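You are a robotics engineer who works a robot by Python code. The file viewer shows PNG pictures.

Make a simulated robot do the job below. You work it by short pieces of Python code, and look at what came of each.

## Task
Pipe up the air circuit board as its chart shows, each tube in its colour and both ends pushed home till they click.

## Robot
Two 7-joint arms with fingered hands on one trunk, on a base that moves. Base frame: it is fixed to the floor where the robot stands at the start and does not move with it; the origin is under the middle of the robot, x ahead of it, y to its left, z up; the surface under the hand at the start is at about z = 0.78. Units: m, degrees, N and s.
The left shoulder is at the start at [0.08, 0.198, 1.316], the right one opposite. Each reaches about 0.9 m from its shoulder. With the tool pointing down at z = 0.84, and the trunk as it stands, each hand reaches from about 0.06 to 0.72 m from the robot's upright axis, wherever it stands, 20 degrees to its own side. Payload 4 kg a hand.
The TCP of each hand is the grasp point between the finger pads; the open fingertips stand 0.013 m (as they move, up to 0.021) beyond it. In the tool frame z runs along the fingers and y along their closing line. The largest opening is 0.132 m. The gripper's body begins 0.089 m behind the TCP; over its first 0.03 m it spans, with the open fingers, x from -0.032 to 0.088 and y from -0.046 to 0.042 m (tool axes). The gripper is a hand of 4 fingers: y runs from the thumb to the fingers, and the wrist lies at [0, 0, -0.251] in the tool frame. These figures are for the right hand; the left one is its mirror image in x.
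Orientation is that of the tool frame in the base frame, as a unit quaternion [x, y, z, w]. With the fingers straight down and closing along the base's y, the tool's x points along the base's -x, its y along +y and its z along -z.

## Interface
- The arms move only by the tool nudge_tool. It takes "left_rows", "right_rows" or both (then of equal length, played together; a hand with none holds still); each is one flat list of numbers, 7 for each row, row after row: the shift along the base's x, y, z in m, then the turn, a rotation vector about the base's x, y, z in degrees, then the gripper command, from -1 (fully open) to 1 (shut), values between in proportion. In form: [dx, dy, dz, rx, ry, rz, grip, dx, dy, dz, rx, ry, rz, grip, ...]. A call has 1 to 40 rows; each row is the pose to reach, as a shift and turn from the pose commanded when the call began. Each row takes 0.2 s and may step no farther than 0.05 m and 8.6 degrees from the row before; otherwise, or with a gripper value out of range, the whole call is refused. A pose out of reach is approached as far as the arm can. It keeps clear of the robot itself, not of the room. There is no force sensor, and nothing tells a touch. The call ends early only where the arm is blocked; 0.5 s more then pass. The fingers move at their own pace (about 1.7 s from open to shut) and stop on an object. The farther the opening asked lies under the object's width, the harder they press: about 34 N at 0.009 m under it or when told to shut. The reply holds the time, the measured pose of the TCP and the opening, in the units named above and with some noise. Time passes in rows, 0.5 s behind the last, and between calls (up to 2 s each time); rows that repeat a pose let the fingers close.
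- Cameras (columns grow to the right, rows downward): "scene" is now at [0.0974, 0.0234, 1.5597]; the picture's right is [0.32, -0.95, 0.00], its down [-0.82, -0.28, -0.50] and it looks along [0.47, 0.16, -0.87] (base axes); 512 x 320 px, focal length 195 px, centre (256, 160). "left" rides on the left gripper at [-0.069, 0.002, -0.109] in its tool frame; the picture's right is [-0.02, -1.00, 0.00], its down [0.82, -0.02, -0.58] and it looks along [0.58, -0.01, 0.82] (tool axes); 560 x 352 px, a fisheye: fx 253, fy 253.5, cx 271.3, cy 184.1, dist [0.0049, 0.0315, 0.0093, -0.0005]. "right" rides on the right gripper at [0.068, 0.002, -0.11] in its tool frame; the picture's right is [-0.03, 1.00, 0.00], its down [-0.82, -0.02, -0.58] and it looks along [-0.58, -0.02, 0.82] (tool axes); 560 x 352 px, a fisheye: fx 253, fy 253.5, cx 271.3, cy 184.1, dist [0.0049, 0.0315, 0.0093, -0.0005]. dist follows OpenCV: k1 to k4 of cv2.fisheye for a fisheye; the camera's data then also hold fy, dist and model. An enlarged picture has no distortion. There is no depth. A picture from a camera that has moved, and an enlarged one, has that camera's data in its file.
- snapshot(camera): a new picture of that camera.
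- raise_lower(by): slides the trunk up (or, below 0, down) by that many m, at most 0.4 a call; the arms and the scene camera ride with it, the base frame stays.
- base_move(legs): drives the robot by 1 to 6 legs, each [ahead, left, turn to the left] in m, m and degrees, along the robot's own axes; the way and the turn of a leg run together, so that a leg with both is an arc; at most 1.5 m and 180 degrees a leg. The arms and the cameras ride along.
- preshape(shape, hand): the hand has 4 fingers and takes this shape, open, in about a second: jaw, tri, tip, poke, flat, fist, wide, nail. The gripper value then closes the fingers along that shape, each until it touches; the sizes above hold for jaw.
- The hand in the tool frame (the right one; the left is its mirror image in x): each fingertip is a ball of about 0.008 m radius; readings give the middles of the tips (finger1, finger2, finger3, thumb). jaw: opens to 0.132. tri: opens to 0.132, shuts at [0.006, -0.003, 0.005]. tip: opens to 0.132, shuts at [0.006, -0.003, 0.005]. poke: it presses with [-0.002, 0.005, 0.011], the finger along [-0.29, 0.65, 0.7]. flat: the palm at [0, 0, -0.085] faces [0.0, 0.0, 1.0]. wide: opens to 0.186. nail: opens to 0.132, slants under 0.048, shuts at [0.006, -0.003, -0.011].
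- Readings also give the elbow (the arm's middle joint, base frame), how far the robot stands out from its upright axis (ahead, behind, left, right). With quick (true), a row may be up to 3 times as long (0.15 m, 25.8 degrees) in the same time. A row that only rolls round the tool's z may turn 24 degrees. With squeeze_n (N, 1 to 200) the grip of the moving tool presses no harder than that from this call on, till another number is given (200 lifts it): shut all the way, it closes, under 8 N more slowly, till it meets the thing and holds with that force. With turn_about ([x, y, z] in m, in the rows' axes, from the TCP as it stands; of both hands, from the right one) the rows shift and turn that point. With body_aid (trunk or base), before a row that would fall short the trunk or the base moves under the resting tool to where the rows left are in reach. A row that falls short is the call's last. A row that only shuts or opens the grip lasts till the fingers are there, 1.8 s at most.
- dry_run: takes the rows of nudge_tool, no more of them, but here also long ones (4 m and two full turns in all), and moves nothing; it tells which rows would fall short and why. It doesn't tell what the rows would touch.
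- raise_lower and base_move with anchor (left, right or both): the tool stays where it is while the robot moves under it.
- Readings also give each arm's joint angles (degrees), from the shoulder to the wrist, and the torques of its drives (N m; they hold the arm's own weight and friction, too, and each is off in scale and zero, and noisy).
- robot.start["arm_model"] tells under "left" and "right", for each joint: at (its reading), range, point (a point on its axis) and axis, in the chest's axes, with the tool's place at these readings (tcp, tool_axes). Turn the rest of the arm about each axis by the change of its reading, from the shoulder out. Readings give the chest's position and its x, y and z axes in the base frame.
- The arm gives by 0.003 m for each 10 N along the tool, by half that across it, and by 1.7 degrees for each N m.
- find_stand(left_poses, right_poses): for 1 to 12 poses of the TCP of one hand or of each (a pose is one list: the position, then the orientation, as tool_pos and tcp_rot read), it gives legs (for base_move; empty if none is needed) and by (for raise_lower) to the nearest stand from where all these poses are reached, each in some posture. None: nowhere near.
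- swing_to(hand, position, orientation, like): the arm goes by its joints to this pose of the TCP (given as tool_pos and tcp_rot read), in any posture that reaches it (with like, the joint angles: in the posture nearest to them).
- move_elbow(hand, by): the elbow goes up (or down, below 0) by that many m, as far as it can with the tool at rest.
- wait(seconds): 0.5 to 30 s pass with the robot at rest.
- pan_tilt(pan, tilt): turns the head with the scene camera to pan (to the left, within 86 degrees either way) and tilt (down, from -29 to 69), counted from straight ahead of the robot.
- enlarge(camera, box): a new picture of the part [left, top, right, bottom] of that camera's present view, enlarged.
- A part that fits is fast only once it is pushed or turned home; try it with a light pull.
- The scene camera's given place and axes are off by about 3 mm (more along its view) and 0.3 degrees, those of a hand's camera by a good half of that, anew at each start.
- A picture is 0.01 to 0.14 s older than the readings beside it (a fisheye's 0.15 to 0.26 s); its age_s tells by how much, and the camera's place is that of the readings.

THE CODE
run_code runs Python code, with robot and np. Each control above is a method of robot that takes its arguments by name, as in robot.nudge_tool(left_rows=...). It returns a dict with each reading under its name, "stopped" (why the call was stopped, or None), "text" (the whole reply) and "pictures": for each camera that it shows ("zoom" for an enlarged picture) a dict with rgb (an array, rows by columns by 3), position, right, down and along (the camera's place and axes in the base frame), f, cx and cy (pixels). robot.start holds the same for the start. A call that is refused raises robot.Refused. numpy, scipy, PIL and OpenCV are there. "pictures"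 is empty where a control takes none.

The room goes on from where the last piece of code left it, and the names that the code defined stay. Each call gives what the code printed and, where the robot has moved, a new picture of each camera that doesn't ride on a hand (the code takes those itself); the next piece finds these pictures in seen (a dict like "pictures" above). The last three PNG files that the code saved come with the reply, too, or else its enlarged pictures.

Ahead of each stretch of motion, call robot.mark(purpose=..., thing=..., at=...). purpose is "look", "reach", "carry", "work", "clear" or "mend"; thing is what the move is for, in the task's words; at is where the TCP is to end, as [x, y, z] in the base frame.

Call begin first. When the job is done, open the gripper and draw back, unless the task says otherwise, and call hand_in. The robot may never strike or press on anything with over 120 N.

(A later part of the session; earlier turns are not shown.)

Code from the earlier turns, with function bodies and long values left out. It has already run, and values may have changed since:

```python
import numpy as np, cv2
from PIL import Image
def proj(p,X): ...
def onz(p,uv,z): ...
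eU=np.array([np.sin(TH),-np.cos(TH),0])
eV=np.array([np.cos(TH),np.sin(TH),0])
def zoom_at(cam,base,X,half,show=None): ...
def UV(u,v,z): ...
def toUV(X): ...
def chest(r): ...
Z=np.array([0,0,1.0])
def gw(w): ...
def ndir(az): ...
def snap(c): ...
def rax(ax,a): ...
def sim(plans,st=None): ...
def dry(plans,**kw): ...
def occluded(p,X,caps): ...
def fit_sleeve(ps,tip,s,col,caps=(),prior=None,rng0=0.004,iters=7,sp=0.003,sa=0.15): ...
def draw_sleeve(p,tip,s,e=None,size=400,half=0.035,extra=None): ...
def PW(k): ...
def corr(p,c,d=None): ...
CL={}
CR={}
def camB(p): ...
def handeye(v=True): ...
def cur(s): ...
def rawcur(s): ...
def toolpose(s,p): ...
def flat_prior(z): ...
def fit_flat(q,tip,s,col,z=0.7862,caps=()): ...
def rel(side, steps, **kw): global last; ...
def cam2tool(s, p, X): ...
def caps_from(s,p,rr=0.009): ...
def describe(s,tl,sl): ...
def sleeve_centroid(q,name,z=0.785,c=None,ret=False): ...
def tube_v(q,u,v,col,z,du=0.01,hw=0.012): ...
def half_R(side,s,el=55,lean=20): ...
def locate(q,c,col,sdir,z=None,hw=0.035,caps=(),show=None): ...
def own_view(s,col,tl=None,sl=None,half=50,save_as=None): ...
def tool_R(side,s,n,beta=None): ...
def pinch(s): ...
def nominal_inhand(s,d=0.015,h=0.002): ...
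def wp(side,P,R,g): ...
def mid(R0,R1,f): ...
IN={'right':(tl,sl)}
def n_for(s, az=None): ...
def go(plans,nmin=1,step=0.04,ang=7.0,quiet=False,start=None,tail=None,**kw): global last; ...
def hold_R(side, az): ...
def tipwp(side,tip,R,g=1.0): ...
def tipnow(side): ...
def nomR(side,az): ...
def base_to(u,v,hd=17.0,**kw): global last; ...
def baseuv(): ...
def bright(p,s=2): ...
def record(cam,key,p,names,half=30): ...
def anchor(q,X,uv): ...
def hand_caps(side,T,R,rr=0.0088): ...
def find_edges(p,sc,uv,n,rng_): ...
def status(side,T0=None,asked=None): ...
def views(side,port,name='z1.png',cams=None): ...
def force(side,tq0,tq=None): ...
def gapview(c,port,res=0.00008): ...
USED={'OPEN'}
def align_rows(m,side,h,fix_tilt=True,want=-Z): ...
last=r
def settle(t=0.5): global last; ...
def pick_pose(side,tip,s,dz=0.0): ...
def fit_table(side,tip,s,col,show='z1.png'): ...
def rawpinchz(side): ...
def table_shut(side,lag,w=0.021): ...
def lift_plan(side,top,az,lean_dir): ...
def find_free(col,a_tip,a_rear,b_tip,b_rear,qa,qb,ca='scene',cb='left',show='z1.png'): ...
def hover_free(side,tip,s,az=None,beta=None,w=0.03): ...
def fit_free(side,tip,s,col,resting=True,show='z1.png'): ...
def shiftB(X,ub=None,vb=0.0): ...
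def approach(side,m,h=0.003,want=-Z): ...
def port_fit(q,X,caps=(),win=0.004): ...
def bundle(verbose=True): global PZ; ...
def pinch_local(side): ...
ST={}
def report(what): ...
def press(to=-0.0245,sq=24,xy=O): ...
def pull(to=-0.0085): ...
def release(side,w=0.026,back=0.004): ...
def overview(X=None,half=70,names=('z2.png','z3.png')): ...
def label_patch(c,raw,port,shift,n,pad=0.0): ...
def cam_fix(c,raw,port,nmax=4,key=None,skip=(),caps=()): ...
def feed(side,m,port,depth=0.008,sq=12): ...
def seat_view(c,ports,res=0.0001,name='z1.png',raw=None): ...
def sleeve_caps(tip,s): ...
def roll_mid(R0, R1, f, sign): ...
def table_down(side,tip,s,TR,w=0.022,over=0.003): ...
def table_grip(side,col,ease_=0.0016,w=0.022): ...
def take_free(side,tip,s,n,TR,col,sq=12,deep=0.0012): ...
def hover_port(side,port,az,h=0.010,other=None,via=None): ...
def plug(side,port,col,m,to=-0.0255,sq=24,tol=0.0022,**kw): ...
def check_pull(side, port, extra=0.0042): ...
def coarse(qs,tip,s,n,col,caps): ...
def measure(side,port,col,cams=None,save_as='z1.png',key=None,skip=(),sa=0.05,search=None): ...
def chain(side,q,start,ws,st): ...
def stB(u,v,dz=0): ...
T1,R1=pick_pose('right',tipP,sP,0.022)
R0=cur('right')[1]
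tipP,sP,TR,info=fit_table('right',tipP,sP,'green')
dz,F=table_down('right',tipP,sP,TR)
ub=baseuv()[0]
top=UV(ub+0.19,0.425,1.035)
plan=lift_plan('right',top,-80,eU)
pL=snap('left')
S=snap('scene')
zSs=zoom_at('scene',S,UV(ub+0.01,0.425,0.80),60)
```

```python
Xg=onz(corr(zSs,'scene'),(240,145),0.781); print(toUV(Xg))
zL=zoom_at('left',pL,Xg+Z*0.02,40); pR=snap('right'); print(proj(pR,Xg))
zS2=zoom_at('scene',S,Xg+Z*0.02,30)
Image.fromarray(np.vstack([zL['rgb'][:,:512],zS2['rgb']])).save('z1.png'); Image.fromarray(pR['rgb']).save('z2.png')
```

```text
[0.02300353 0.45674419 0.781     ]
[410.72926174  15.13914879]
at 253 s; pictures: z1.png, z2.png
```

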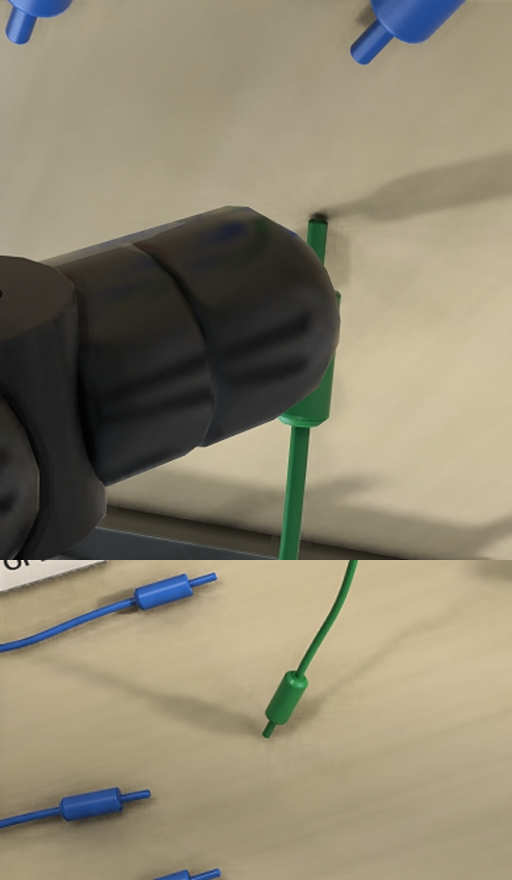

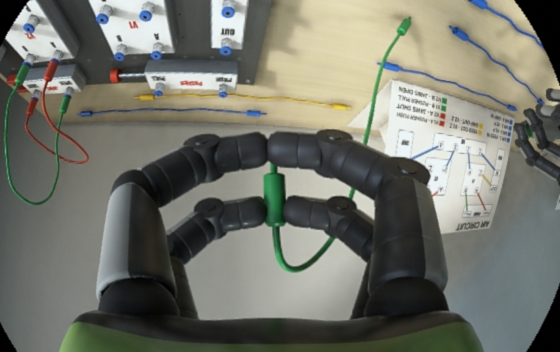

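```python
tipL,sL=find_free('green',(266,177),(298,114),(317,219),(300,424),zS2,zL)
plan,nL=hover_free('left',tipL,sL); sim(plan); print(dry(plan))
```

```text
free end [0.0224 0.4584 0.7796] [-0.574 -0.135 -0.808] [51, 24] 0.15 tri res [0.0003 0.0003]
tool dir [ 0.03  0.01 -1.  ] n [-0.79 -0.18  0.59]
left 8 [23, 23, 23, 23, 22, 23, 25, 26] [ -25.    1.   55.   53.   54. -138.  -88.]
8 rows: every row is in reach
True
at 253 s; pictures: scene, z1.png
```

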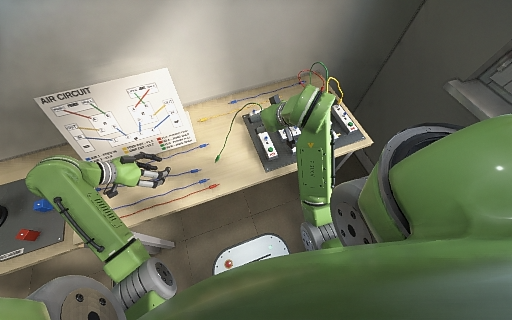

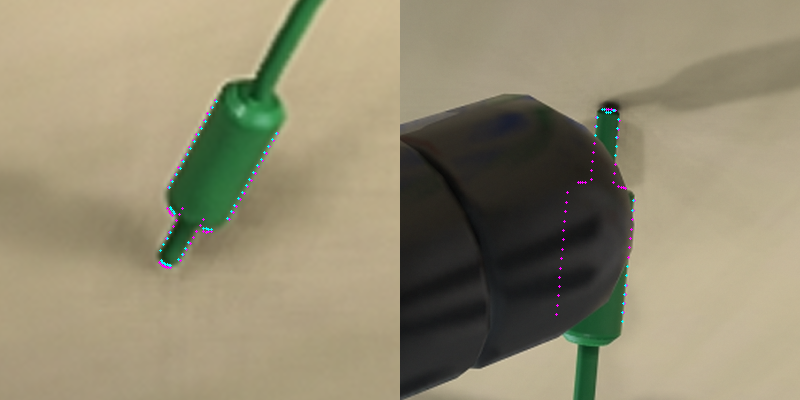

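```python
robot.mark(purpose='reach',thing='green tube, other end',at=list(plan['left'][-1][0].round(3)))
go(plan); settle(); s_a=sL.copy()
tipL,sL,TR=fit_free('left',tipL,sL,'green')
```

```text
t 255.4 stopped None base [-0.0251, -0.0352, 17.0] chest z 1.2524
  left uv [0.0371 0.4634 0.8358] w 0.0305 q [-24.9, -0.6, 57.6, 51.8, 53.3, -137.3, -88.0]
free end [0.0228 0.4591 0.7808] [-0.638 -0.194 -0.746] moved [0.3 0.8 1.2] [55] 0.15 [-0.85] cam-reading [ 0.3  2.  -1.3]
at 256 s; pictures: scene, z1.png
```

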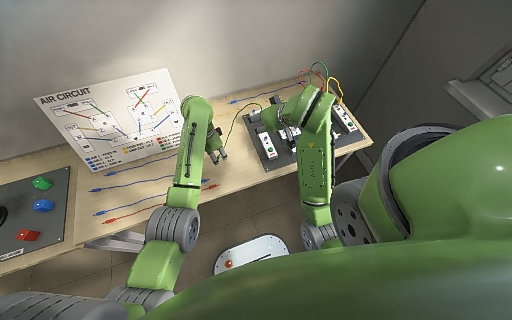

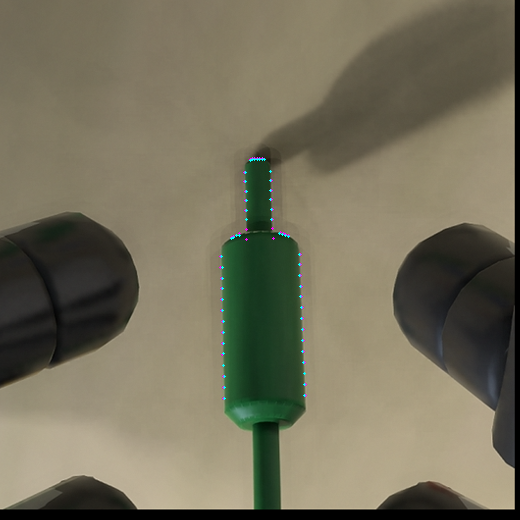

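```python
def refit_free(side,tip,s,col,cams,show='z1.png'):
    qs=[]; caps=[]
    for c in cams:
        p=snap(c); C=tip-0.02*s; dist=np.linalg.norm(C-p['position']); uv=proj(p,C); H,W=p['rgb'].shape[:2]
        if c!='scene':
            T,R=toolpose(c,p); caps+=hand_caps(c,T,R)
            if c==side: TR=(T,R)
        if not(10<uv[0]<W-10 and 8<uv[1]<H-8): continue
        qs.append(corr(zoom_at(c,p,C,42 if c=='scene' else float(np.clip(253*0.034/dist,24,70))),c))
    t0=tip.copy(); tip,s,info=fit_sleeve(qs,tip,s,col,caps=caps,rng0=0.003,sp=0.01,sa=0.2)
    print('free end',toUV(tip).round(4),toUV(s).round(3),'moved',(toUV(tip-t0)*1000).round(1),info['n'],round(info['med'],2),info['bias'])
    Image.fromarray(np.hstack([draw_sleeve(q,tip,s,ob[3],400) for q,ob in zip(qs,info['obs'])])).save(show); return tip,s,TR
t2,s2,TR2=refit_free('left',tipL,sL,'green',['left','right','scene'])
```

```text
free end [0.0229 0.4591 0.7803] [-0.643 -0.196 -0.74 ] moved [ 0.1  0.  -0.5] [55, 0, 12] 0.12 [-0.78  0.   -0.28]
at 256 s; pictures: z1.png
```

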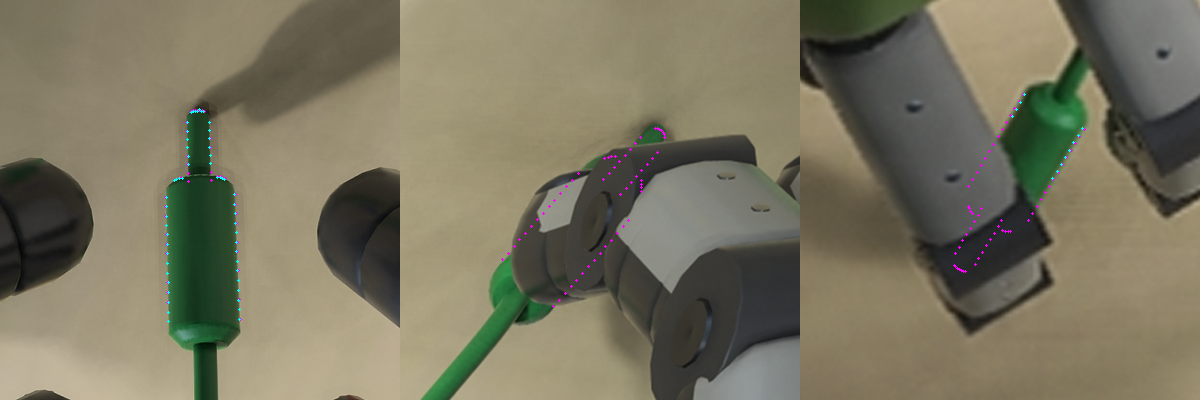

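```python
sA=0.75*s2+0.25*s_a; sA/=np.linalg.norm(sA); nL=n_for(sA)
take_free('left',tipL,sA,nL,TR2,'green',deep=0.0005)
```

```text
tips [0.0119, 0.0063, -0.0061, -0.0123]
left d=17.0 below=1.3 y=0.0 pitch=2.9 yaw=-1.4 [40] 0.16 [-0.56]
at 258 s; pictures: scene, z2.png
```

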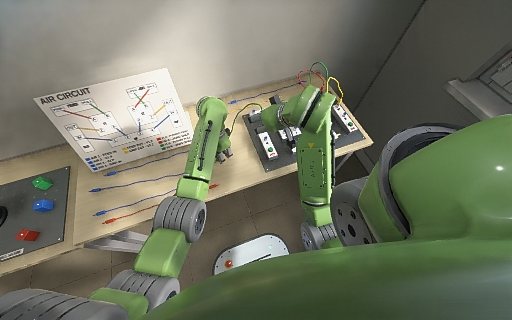

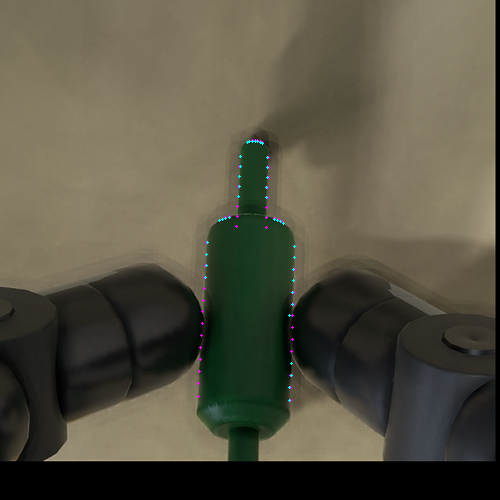

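```python
def predict(v,Tv,Rv,side,Ts,Rs,port,held=True):
    B=(Rv*CR[v]).as_matrix(); pos=Tv+Rv.apply(CL[v]); q=dict(position=pos); X=PW(port)
    w=X-pos; lat=np.cross(w,Z); lat/=np.linalg.norm(lat)
    own=hand_caps(v,Tv,Rv)+(sleeve_caps(Tv+Rv.apply(IN[v][0]),Rv.apply(IN[v][1])) if held else []); oth=hand_caps(side,Ts,Rs)
    inst=[(PW(k)+Z*h,0.0065) for k in USED for h in (0,0.008,0.016,0.024)]
    out=[]
    for h,r in ((0,0.005),(0.008,0.003),(0.018,0.007),(0.028,0.007),(0.04,0.007)):
        P=np.array([X+Z*h+lat*r*a for a in (-1,0,1)]); a=occluded(q,P,own); b=occluded(q,P,oth); c=occluded(q,P,inst)
        out.append(''.join('O' if x else 'I' if z else 'x' if y else '.' for x,y,z in zip(a,b,c)))
    c=B.T@w; th=np.arctan2(np.hypot(c[0],c[1]),c[2]); px=np.array([271,184])+253*th*c[:2]/np.hypot(c[0],c[1])
    return ' '.join(out)+' px %s dist %.3f az %.0f el %.0f'%(px.round(),np.linalg.norm(w),np.degrees(np.arctan2(-w@eV,-w@eU)),np.degrees(np.arcsin(-w[2]/np.linalg.norm(w))))
for azl in (190,205):
  Ts,Rs,_=tipwp('left',PW('PULL')+Z*0.003,hold_R('left',azl))
  for (u,v,z,az) in [(0.42,0.47,0.90,-95),(0.43,0.48,0.88,-95),(0.42,0.50,0.89,-90),(0.40,0.52,0.90,-95),(0.43,0.50,0.90,-85),(0.43,0.46,0.87,-100)]:
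    Tv,Rv,_=tipwp('right',UV(u,v,z),hold_R('right',az)); print(azl,u,v,z,az,predict('right',Tv,Rv,'left',Ts,Rs,'PULL'))
Ts,Rs,_=tipwp('right',PW('V1B')+Z*0.003,hold_R('right',-97))
for (u,v,z,az) in [(0.22,0.55,0.905,185),(0.25,0.56,0.905,180),(0.28,0.58,0.905,170),(0.22,0.50,0.905,195),(0.27,0.56,0.92,185)]:
    Tv,Rv,_=wp('left',UV(u,v,z),nomR('left',az),0); print(u,v,z,az,predict('left',Tv,Rv,'right',Ts,Rs,'V1B',False))
```

```text
190 0.42 0.47 0.9 -95 OOO OOO OOO OOO OOO px [336. 142.] dist 0.308 az -80 el 23
190 0.43 0.48 0.88 -95 OOO OOO OOO OOO OOO px [348. 154.] dist 0.293 az -77 el 20
190 0.42 0.5 0.89 -90 OOO OOO OOO OOO OOO px [331. 141.] dist 0.280 az -76 el 23
190 0.4 0.52 0.9 -95 ... OOO OOO OOO OOO px [323. 123.] dist 0.260 az -82 el 27
190 0.43 0.5 0.9 -85 OOO OOO OOO OOO OOO px [329. 135.] dist 0.289 az -71 el 24
190 0.43 0.46 0.87 -100 OOO OOO OOO OOO OO. px [357. 166.] dist 0.305 az -80 el 17
205 0.42 0.47 0.9 -95 OOO OOO OOO OOO OOO px [336. 142.] dist 0.308 az -80 el 23
205 0.43 0.48 0.88 -95 OOO OOO OOO OOO OOO px [348. 154.] dist 0.293 az -77 el 20
205 0.42 0.5 0.89 -90 OOO OOO OOO OOO OOO px [331. 141.] dist 0.280 az -76 el 23
205 0.4 0.52 0.9 -95 ... OOO OOO OOO OOO px [323. 123.] dist 0.260 az -82 el 27
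205 0.43 0.5 0.9 -85 OOO OOO OOO OOO OOO px [329. 135.] dist 0.289 az -71 el 24
205 0.43 0.46 0.87 -100 OOO OOO OOO OOO OOx px [357. 166.] dist 0.305 az -80 el 17
0.22 0.55 0.905 185 OOO OOO ..O .xx .xx px [240. 147.] dist 0.309 az 178 el 25
0.25 0.56 0.905 180 OOO OOO OOO .xO .xx px [242. 136.] dist 0.284 az 173 el 27
0.28 0.58 0.905 170 OOO OOO OOO OOO ..O px [240. 126.] dist 0.264 az 163 el 30
0.22 0.5 0.905 195 .OO ... .x. xxx OOx px [256. 148.] dist 0.312 az -168 el 25
0.27 0.56 0.92 185 ... O.. OOO OOO OOO px [231. 114.] dist 0.273 az 175 el 32
at 258 s; pictures: none, as the robot has not moved
```

```python
Ts,Rs,_=tipwp('left',PW('PULL')+Z*0.003,hold_R('left',195))
for (u,v,z,az,pit) in [(0.41,0.50,0.93,-95,0),(0.41,0.50,0.945,-95,0),(0.41,0.50,0.91,-95,8),(0.41,0.50,0.90,-95,12),(0.42,0.50,0.91,-100,8),(0.42,0.49,0.90,-100,12)]:
    Rv=rax(np.cross(ndir(az),Z)*-1,pit)*hold_R('right',az); Tv,Rv,_=tipwp('right',UV(u,v,z),Rv); print(u,v,z,az,pit,toUV(Rv.apply([0,0,1])).round(2),predict('right',Tv,Rv,'left',Ts,Rs,'PULL'))
Ts,Rs,_=tipwp('right',PW('V1B')+Z*0.003,hold_R('right',-97))
for (u,v,z,az) in [(0.22,0.52,0.905,185),(0.23,0.52,0.905,187),(0.24,0.53,0.905,182),(0.26,0.55,0.905,172),(0.26,0.56,0.90,168),(0.24,0.54,0.90,178)]:
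    Tv,Rv,_=wp('left',UV(u,v,z),nomR('left',az),0); print(u,v,z,az,predict('left',Tv,Rv,'right',Ts,Rs,'V1B',False))
print(last['left_fingertips'])
```

```text
0.41 0.5 0.93 -95 0 [ 0.06  0.65 -0.76] ... ... ... OOO OOO px [328. 108.] dist 0.293 az -81 el 30
0.41 0.5 0.945 -95 0 [ 0.06  0.65 -0.76] ... ... xx. xxx xOO px [327.  97.] dist 0.301 az -81 el 33
0.41 0.5 0.91 -95 8 [ 0.07  0.75 -0.66] ... ... ... OOO OOO px [330. 106.] dist 0.281 az -81 el 23
0.41 0.5 0.9 -95 12 [ 0.07  0.79 -0.6 ] ... ... ... OOO OOO px [332. 107.] dist 0.276 az -81 el 19
0.42 0.5 0.91 -100 8 [ 0.13  0.74 -0.66] ... ... ... xxx OOO px [349. 104.] dist 0.279 az -82 el 23
0.42 0.49 0.9 -100 12 [ 0.14  0.78 -0.6 ] ... ... ... xxO OOO px [350. 108.] dist 0.283 az -82 el 18
0.22 0.52 0.905 185 ... ... .xx xxx .OO px [265. 148.] dist 0.310 az -176 el 25
0.23 0.52 0.905 187 .OO ... .xx xxx .xx px [261. 144.] dist 0.301 az -175 el 26
0.24 0.53 0.905 182 .OO ... .xx xxx .xx px [264. 141.] dist 0.292 az -179 el 27
0.26 0.55 0.905 172 ..O ..O ..x .xx .xx px [267. 133.] dist 0.275 az 172 el 28
0.26 0.56 0.9 168 ..O ... ... .xx .xx px [267. 138.] dist 0.275 az 168 el 27
0.24 0.54 0.9 178 ..O ... ..x .xx .xx px [265. 145.] dist 0.290 az 177 el 26
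[[-0.0183, 0.0119, 0.0048], [0.0182, 0.0063, 0.0043], [0.0182, -0.0061, 0.0043], [-0.0186, -0.0123, 0.0047]]
at 258 s; pictures: none, as the robot has not moved
```

```python
def view_R(side,az,pit): return rax(-np.cross(ndir(az),Z),pit)*hold_R(side,az)
for UB,VB in [(0.24,0.0),(0.22,0.02),(0.26,0.03)]:
    st,d=stB(UB,VB)
    wL=[tipwp('left',tipnow('left')+Z*0.045+eU*0.01+eV*0.01,mid(cur('left')[1],hold_R('left',195),0.35)),tipwp('left',UV(0.31,0.595,0.885)-d,hold_R('left',195))]
    wR=[tipwp('right',UV(0.412,0.495,0.915)-d,view_R('right',-98,10))]
    qL,ms,eL=chain('left',last['left_joint angles'],cur('left'),wL,chest(last)); print('L',ms,qL.round())
    q,ms,e=chain('left',qL,(eL[0]+d,eL[1]),[tipwp('left',PW('PULL')+Z*0.01,hold_R('left',195)),tipwp('left',PW('PULL')-Z*0.026,hold_R('left',195))],st); print('  ',ms,q.round())
    qR,ms,eR=chain('right',last['right_joint angles'],cur('right'),wR,chest(last)); print('R',ms,qR.round())
    q,ms,e=chain('right',qR,(eR[0]+d,eR[1]),[tipwp('right',PW('V1B')+Z*0.024,hold_R('right',-97)),tipwp('right',PW('V1B')-Z*0.026,hold_R('right',-97))],st); print('  ',ms,q.round())
```

```text
L [31, 31, 31, 35, 39, 45, 48, 50] [ -12.   15.   39.   61.   74. -114. -104.]
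   [52, 57, 52, 50, 49] [ -17.   25.   23.   54.   64.  -96. -117.]
R [22, 22, 22, 24, 25] [-15. -34.  36. 122. 136.  90.  82.]
   [28, 28, 26, 24, 23] [-15. -22.  29. 104. 141.  87.  85.]
L [31, 31, 31, 35, 40, 45, 49, 50] [ -15.   12.   40.   64.   72. -114. -101.]
   [52, 57, 54, 52, 51] [ -19.   22.   25.   57.   62.  -95. -114.]
R [22, 21, 19, 20, 21] [-11. -38.  36. 126. 140.  88.  80.]
   [24, 25, 24, 22, 21] [-12. -26.  29. 109. 143.  86.  82.]
L [31, 31, 31, 34, 37, 41, 44, 45] [ -11.    7.   44.   67.   77. -119. -101.]
   [47, 52, 58, 55, 54] [ -15.   16.   28.   62.   66. -101. -113.]
R [22, 21, 19, 21, 22] [-23. -39.  37. 125. 130.  92.  88.]
   [25, 32, 30, 28, 27] [-21. -27.  30. 108. 137.  88.  90.]
at 258 s; pictures: none, as the robot has not moved
```

```python
UB,VB=0.25,0.01; st,d=stB(UB,VB)
wL=[tipwp('left',tipnow('left')+Z*0.045+eU*0.01+eV*0.01,mid(cur('left')[1],hold_R('left',195),0.35)),tipwp('left',UV(0.31,0.595,0.885)-d,hold_R('left',195))]
wR=[tipwp('right',UV(0.412,0.495,0.915)-d,view_R('right',-98,10))]
plan={'left':wL,'right':wR}
robot.mark(purpose='carry',thing='green tube to PUSHER PULL',at=list(tipwp('left',PW('PULL')+Z*0.01,hold_R('left',195))[0].round(3)))
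assert dry(plan,step=0.025,ang=6); go(plan,step=0.025,ang=6)
base_to(UB,VB); print(baseuv(),last['left_fingertips'],last['right_fingertips'])
overview(UV(0.40,0.53,0.92),70)
```

```text
9 rows: every row is in reach
t 260.5 stopped None base [-0.0251, -0.0352, 17.0] chest z 1.2483
  left uv [0.0914 0.5547 0.9295] w 0.0052 q [-11.1, 8.1, 50.9, 55.4, 73.6, -113.6, -105.9]
  right uv [0.1875 0.4371 0.9294] w 0.0031 q [-18.5, -37.7, 39.6, 121.6, 133.3, 90.8, 84.5]
t 269.8 stopped None base [0.0847, -0.229, 17.1] chest z 1.2488
  left uv [0.316  0.6017 0.9299] w 0.0051 q [-11.1, 8.1, 50.9, 55.4, 73.5, -113.6, -105.9]
  right uv [0.4119 0.4819 0.9287] w 0.0031 q [-18.4, -37.8, 39.7, 121.6, 133.5, 90.8, 84.4]
[0.24404182 0.00766025] [[-0.0183, 0.0108, 0.0043], [0.0171, 0.0049, 0.0037], [0.017, -0.0051, 0.0046], [-0.0191, -0.0099, 0.0051]] [[0.0189, 0.0049, -0.012], [-0.0179, 0.0127, -0.0113], [-0.0185, -0.0098, -0.0114], [0.0191, -0.0079, -0.0118]]
at 270 s; pictures: scene, z2.png, z3.png
```

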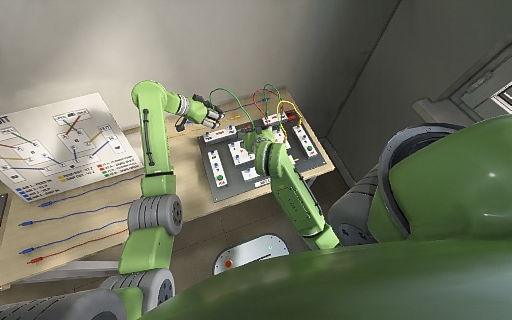

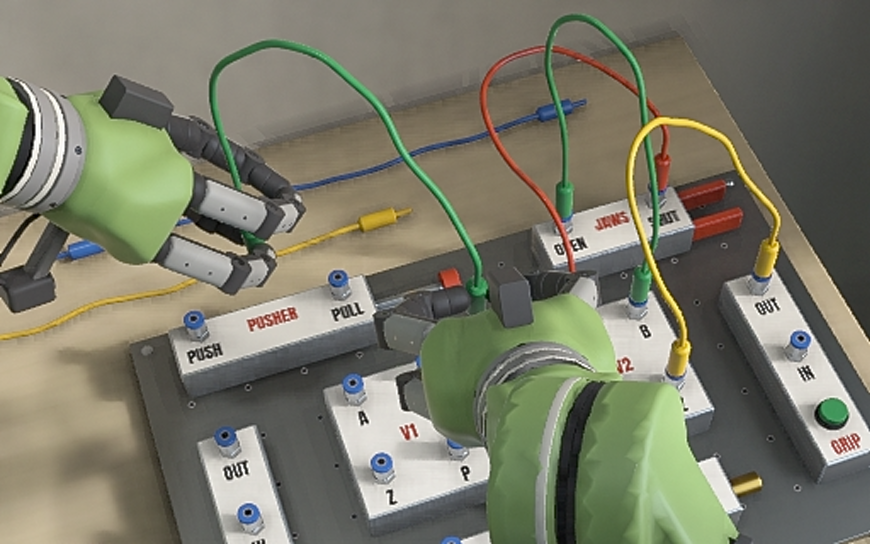

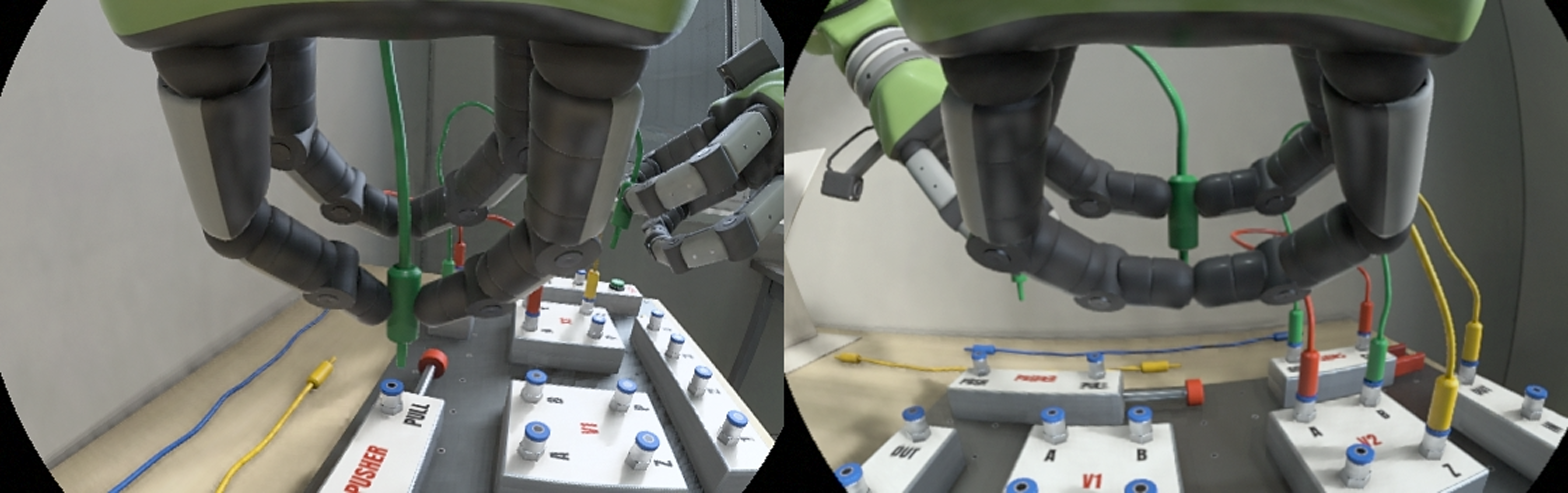

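```python
tl,sl,im=own_view('left','green',*IN['left'],half=60); tr_,sr_,im2=own_view('right','green',*IN['right'],half=60)
Image.fromarray(np.hstack([im,im2])[::-1,::-1]).save('z1.png')
p=snap('right'); T,R=cur('left'); z=zoom_at('right',p,T+R.apply(tl)+Z*0.02,40); Image.fromarray(z['rgb'][::-1,::-1]).save('z2.png')
```

```text
left d=16.5 below=1.1 y=0.5 pitch=1.8 yaw=-0.6 [34] 0.21 [-0.18]
right d=21.1 below=4.4 y=1.2 pitch=0.3 yaw=0.3 [26] 0.1 [-0.06]
at 270 s; pictures: z1.png, z2.png
```

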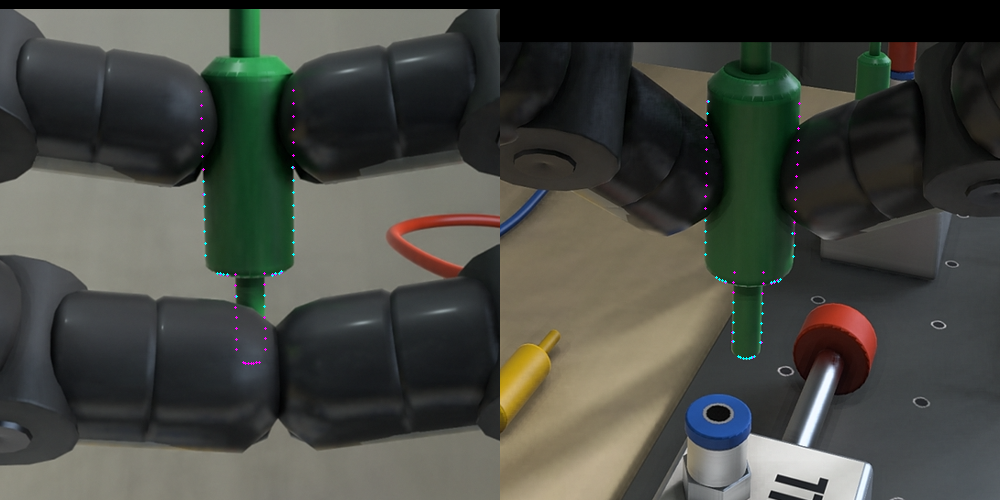

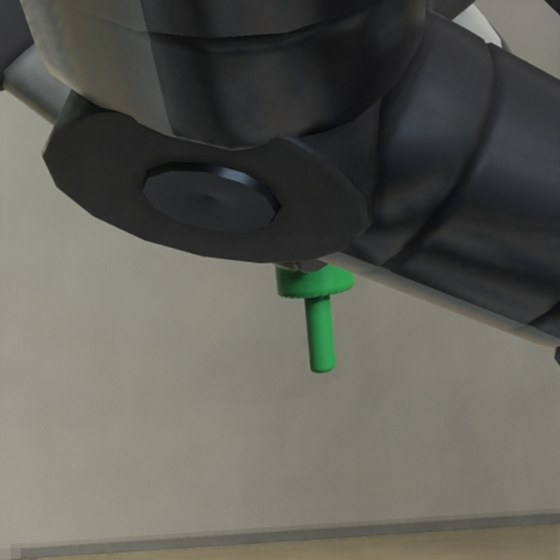

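```python
IN['left']=(tl,sl)
hover_port('left','PULL',195,h=0.010)
m=measure('left','PULL','green',key='n',sa=0.1)
```

```text
5 rows: every row is in reach
right marks ['PULL', 'V1A', 'V1B', 'PUSH'] shift [-1.  -0.6 -1.2] res [0.01, 0.12, 0.21, 0.23] 
left marks ['PULL', 'V1A', 'V1B', 'V1P'] shift [ 0.6  0.6 -0.6] res [0.0, 0.15, 0.12, 0.23] 
  left d=15.8 below=0.8 y=0.6 pitch=0.8 yaw=-1.9 [35, 31] 0.22 [-0.43 -0.7 ]
  tip-port mm (u,v,z) [ 0.69  1.5  10.85] tilt deg (u,v) [0.6 1.8]
at 272 s; pictures: scene, z1.png
```

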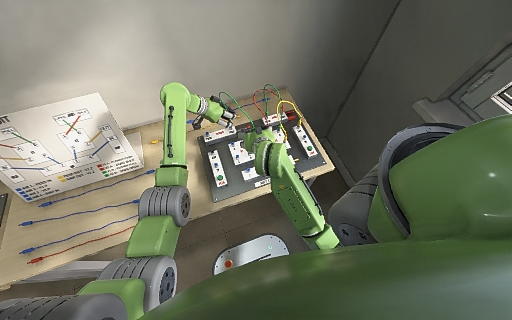

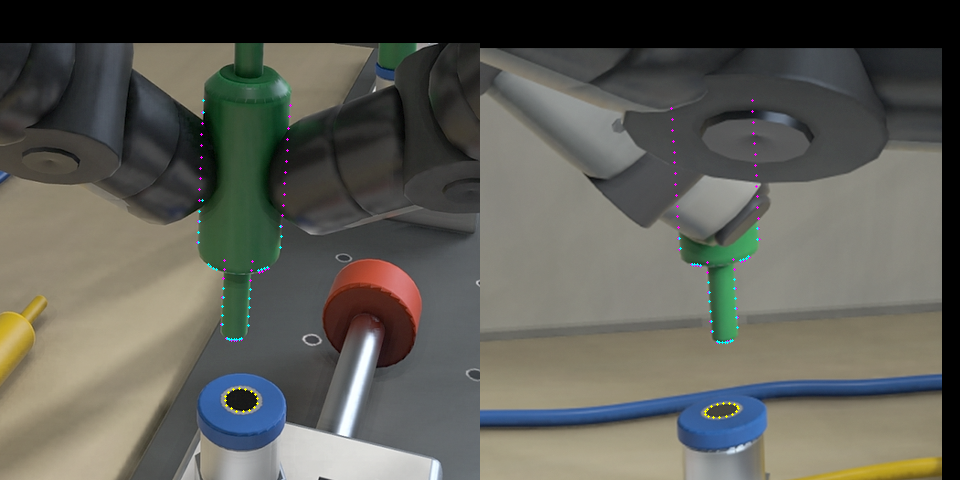

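```python
m,ok=plug('left','PULL','green',m); print(ok)
if ok:
    settle(); report('settled'); views('left','PULL','z2.png')
```

```text
right marks ['PULL', 'V1A', 'V1B', 'PUSH'] shift [-1.  -0.6 -1.2] res [0.01, 0.11, 0.2, 0.23] 
left marks ['PULL', 'V1A', 'V1B', 'V1P'] shift [ 1.9 -0.  -1.3] res [0.02, 0.28, 0.27, 0.44] 
  left d=16.1 below=1.1 y=0.3 pitch=1.2 yaw=-1.3 [34, 31] 0.33 [-0.58 -0.76]
  tip-port mm (u,v,z) [-0.66  0.12  2.31] tilt deg (u,v) [-0.1 -0.8]
fed tip -5.3 mm (commanded -8.0) drift [ 0.  -0.9] force [-0.8  0.3 -3.9] tips [0.0108, 0.0049, -0.0051, -0.0101] None
pressed tip -17.1 mm (commanded -25.5) drift [ 1.3 -0.3] force [ -2.5   1.8 -13.5] tips [0.0108, 0.0049, -0.0054, -0.0097] None
True
settled tip -17.1 mm (commanded -25.5) drift [ 1.3 -0.3] force [ -3.5   0.5 -12.5] tips [0.0108, 0.0049, -0.0054, -0.0097] None
at 277 s; pictures: scene, z1.png, z2.png
```

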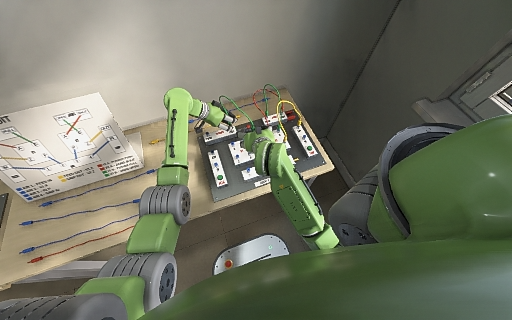

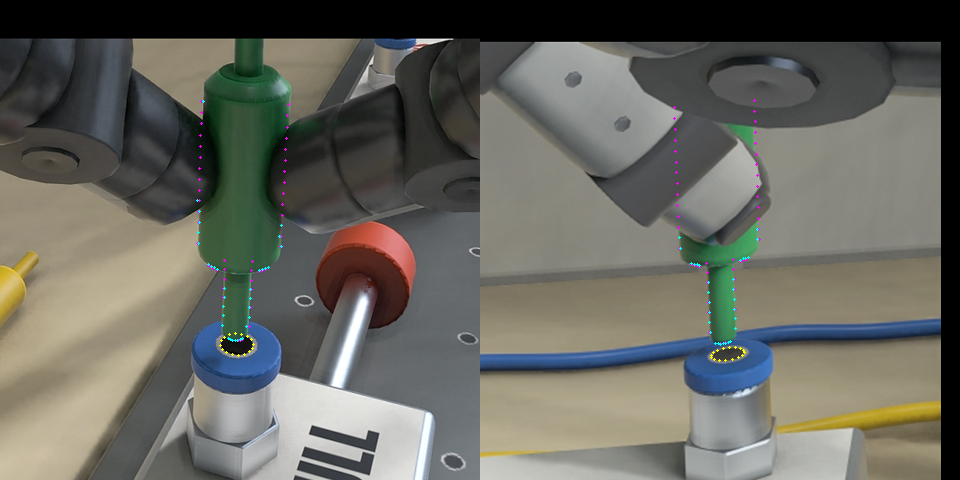

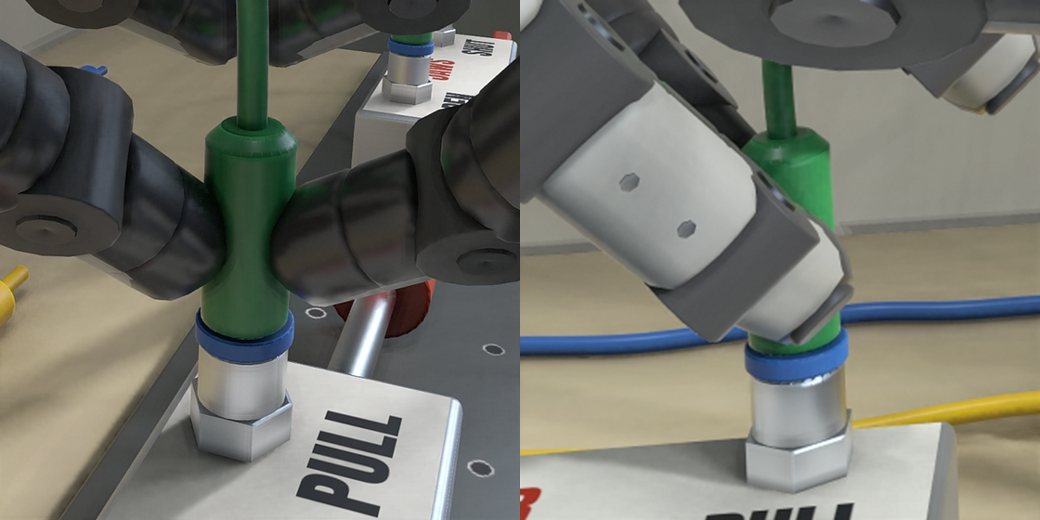

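```python
def check_pull(side,port,extra=0.0036):
    h=ST['h0']+(cur(side)[0]-ST['T0'])[2]; robot.mark(purpose='work',thing='light pull on the tube end in '+port,at=list((cur(side)[0]+Z*0.001).round(3)))
    h,F=pull(h+extra); settle(); h,F=report('held')
    Image.fromarray(np.hstack(seat_view(side,[port],name=None)+seat_view('right' if side=='left' else 'left',[port],name=None))).save('z3.png'); return ST['cmd']-h>0.0008
print(check_pull('left','PULL'))
```

```text
pulled tip -14.2 mm (commanded -13.5) drift [1.2 0.1] force [-0.1 -1.1  1.3] tips [0.0108, 0.0049, -0.0054, -0.01] None
held tip -14.1 mm (commanded -13.5) drift [1.3 0.3] force [0.9 0.  1.8] tips [0.0108, 0.0049, -0.0054, -0.01] None
False
at 278 s; pictures: scene, z3.png
```

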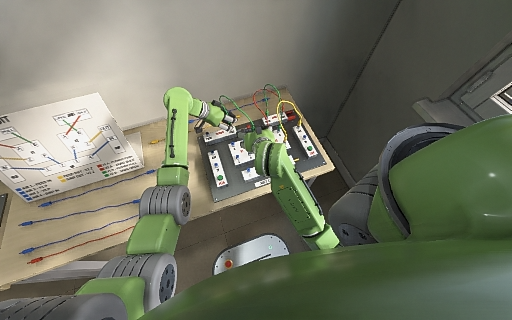

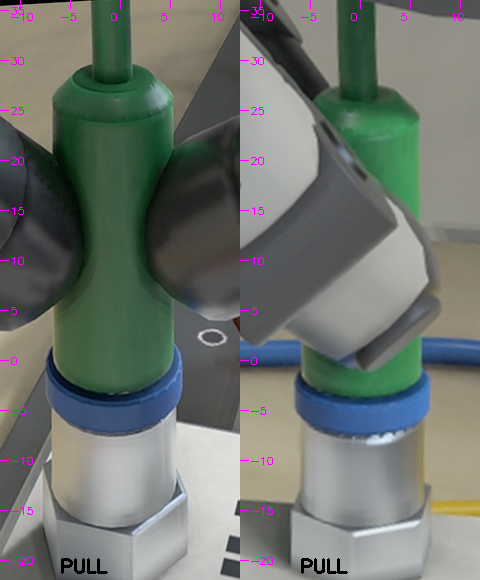

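```python
pull(ST['cmd']+0.0025); settle(); report('held')
Image.fromarray(np.hstack(seat_view('left',['PULL'],name=None)+seat_view('right',['PULL'],name=None))).save('z3.png')
```

```text
pulled tip -14.4 mm (commanded -11.0) drift [ 1.5 -0.7] force [2.6 1.1 4.2] tips [0.0108, 0.0049, -0.0054, -0.0098] None
held tip -14.3 mm (commanded -11.0) drift [ 1.7 -0.7] force [2.3 0.7 5.2] tips [0.0108, 0.0049, -0.0054, -0.0098] None
at 280 s; pictures: scene, z3.png
```

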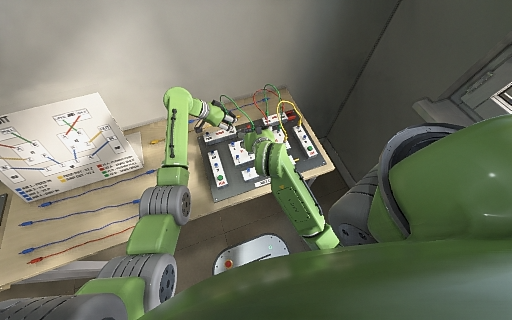

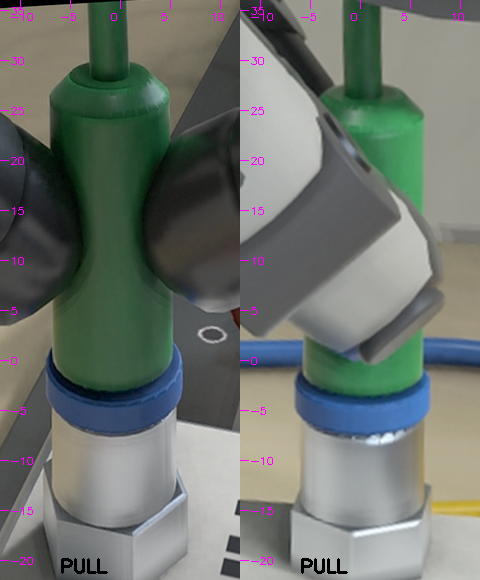

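```python
USED.add('PULL')
robot.mark(purpose='clear',thing='green tube end in PUSHER PULL',at=list(wp('left',UV(0.24,0.545,0.905),nomR('left',177),0)[0].round(3)))
release('left',0.026,0.003)
Rl=cur('left')[1]
wL=[wp('left',PW('PULL')+ndir(195)*0.055+Z*0.04,Rl,gw(0.03)),wp('left',UV(0.245,0.545,0.905),nomR('left',176),gw(0.042))]
robot.mark(purpose='carry',thing='green tube to V1 B',at=list(tipwp('right',PW('V1B')+Z*0.024,hold_R('right',-97))[0].round(3)))
IN['right']=(tr_,sr_)
hover_port('right','V1B',-97,h=0.024,other={'left':wL})
m=measure('right','V1B','green',key='o',sa=0.1)
```

```text
10 rows: every row is in reach
right marks ['V1B', 'V1A', 'V1P', 'V1Z'] shift [-0.9 -0.3  0.3] res [0.01, 0.03, 0.19, 0.14] 
left marks ['V1B', 'V1A', 'V1Z', 'AIR1'] shift [-0.  -0.7  0.3] res [0.01, 0.09, 0.13, 0.32] 
  right d=20.6 below=2.7 y=1.0 pitch=0.4 yaw=1.1 [23, 37] 0.24 [-0.69 -0.54]
  tip-port mm (u,v,z) [-0.9  -1.74 25.38] tilt deg (u,v) [-0.6  0.1]
at 284 s; pictures: scene, z1.png
```

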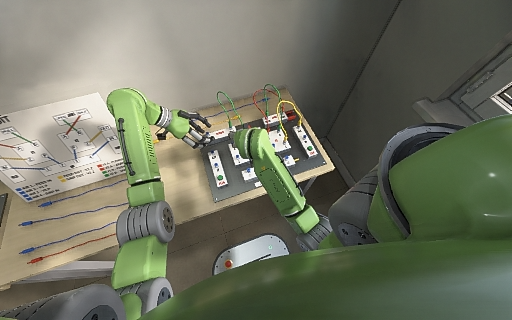

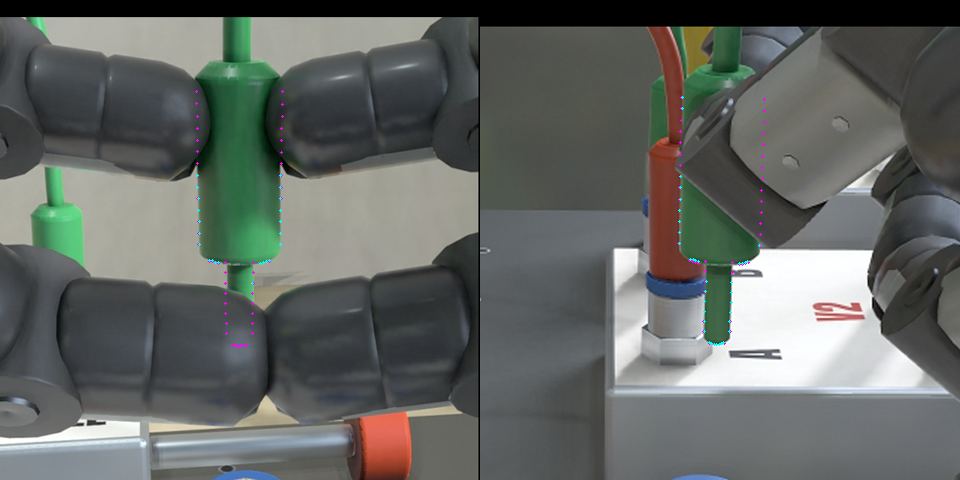

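```python
m,ok=plug('right','V1B','green',m,to=-0.0265,sq=26); print(ok)
if ok:
    settle(); report('settled'); views('right','V1B','z2.png')
```

```text
right marks ['V1P', 'V1Z', 'V2P', 'FOUT'] shift [-0.1 -0.4  0.7] res [0.14, 0.03, 0.24, 0.04] label: match 0.99, sideways 0.1 mm, along -0.1
left marks ['V1B', 'V1A', 'V1Z', 'AIR1'] shift [-0.1 -0.8  0.3] res [0.01, 0.08, 0.14, 0.34] 
  right d=20.8 below=3.0 y=0.9 pitch=0.2 yaw=1.4 [23, 34] 0.22 [-0.9  -0.82]
  tip-port mm (u,v,z) [0.51 1.41 2.56] tilt deg (u,v) [-0.3  0.1]
fed tip -5.9 mm (commanded -8.0) drift [-0.3 -2.8] force [ 0.4 -1.8 -3.5] tips [0.0043, 0.012, -0.0105, -0.0071] None
pressed tip -16.7 mm (commanded -26.5) drift [-0.3 -1.9] force [ -1.   -4.  -13.1] tips [0.0043, 0.012, -0.0105, -0.006] None
True
settled tip -16.7 mm (commanded -26.5) drift [-0.3 -1.9] force [ -0.3  -3.5 -14.5] tips [0.0043, 0.012, -0.0105, -0.006] None
at 289 s; pictures: scene, z1.png, z2.png
```

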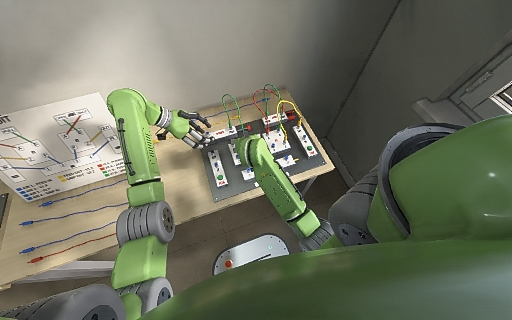

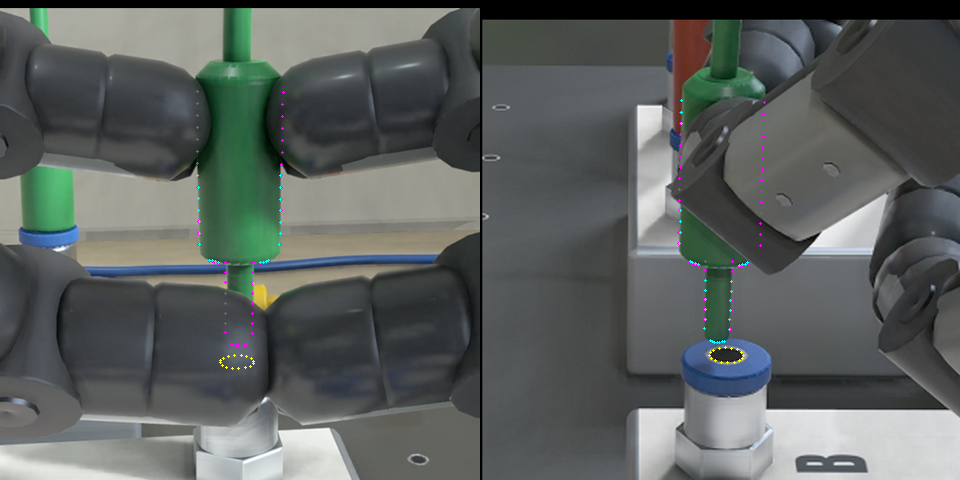

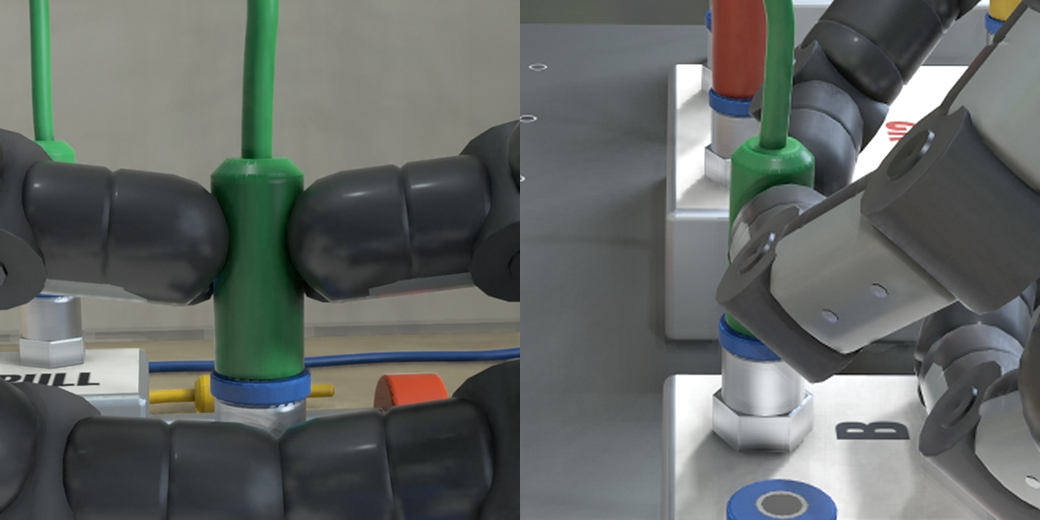

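```python
print(check_pull('right','V1B',0.0042))
```

```text
pulled tip -14.9 mm (commanded -12.5) drift [ 0.5 -2. ] force [ 0.1 -1.7  7.9] tips [0.0043, 0.0119, -0.0096, -0.006] None
held tip -14.7 mm (commanded -12.5) drift [ 0.3 -1.8] force [ 1.3 -2.6  9.3] tips [0.0043, 0.0119, -0.0096, -0.006] None
True
at 291 s; pictures: scene, z3.png
```

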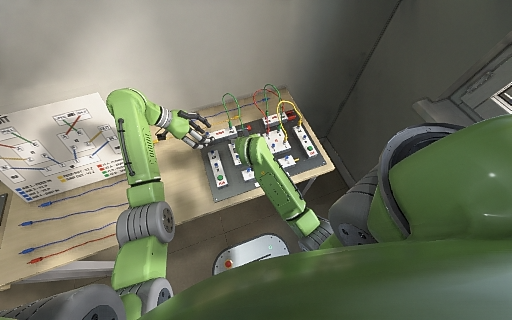

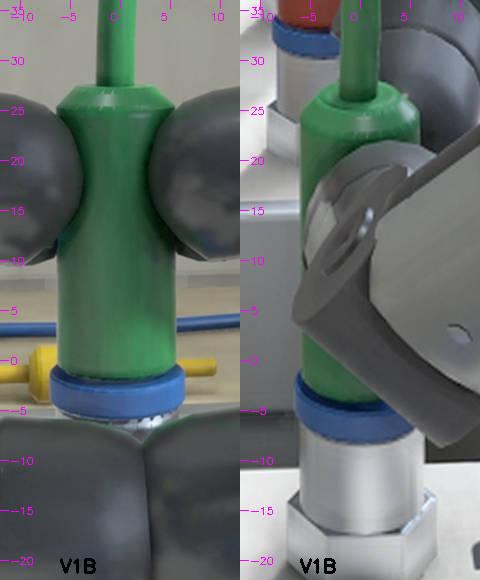

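```python
USED.add('V1B')
robot.mark(purpose='clear',thing='green tube end in V1 B',at=list((cur('right')[0]-Z*0.004).round(3)))
release('right',0.022,0.004)
p0=robot.start['pictures']['scene']; Image.fromarray(cv2.resize(p0['rgb'],None,fx=2.5,fy=2.5,interpolation=cv2.INTER_CUBIC)).save('z1.png')
import os; print([f for f in os.listdir('.') if f.endswith('.png')]); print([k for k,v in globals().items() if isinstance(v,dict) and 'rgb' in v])
print({k:v for k,v in last.items() if 'elbow' in k or 'stands' in k or 'out' in k})
```

```text
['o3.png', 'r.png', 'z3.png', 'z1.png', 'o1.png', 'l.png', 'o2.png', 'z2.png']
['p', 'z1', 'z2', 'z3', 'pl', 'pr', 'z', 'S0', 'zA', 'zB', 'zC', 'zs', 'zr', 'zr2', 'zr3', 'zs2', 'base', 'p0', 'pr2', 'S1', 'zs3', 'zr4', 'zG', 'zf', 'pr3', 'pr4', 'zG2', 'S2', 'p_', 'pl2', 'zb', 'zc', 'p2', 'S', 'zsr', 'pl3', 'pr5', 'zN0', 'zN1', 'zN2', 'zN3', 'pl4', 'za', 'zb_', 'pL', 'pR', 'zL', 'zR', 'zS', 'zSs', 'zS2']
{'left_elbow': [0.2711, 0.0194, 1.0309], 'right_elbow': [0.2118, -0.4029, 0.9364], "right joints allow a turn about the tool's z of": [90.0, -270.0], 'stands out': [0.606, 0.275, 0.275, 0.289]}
at 293 s; pictures: scene, z1.png
```

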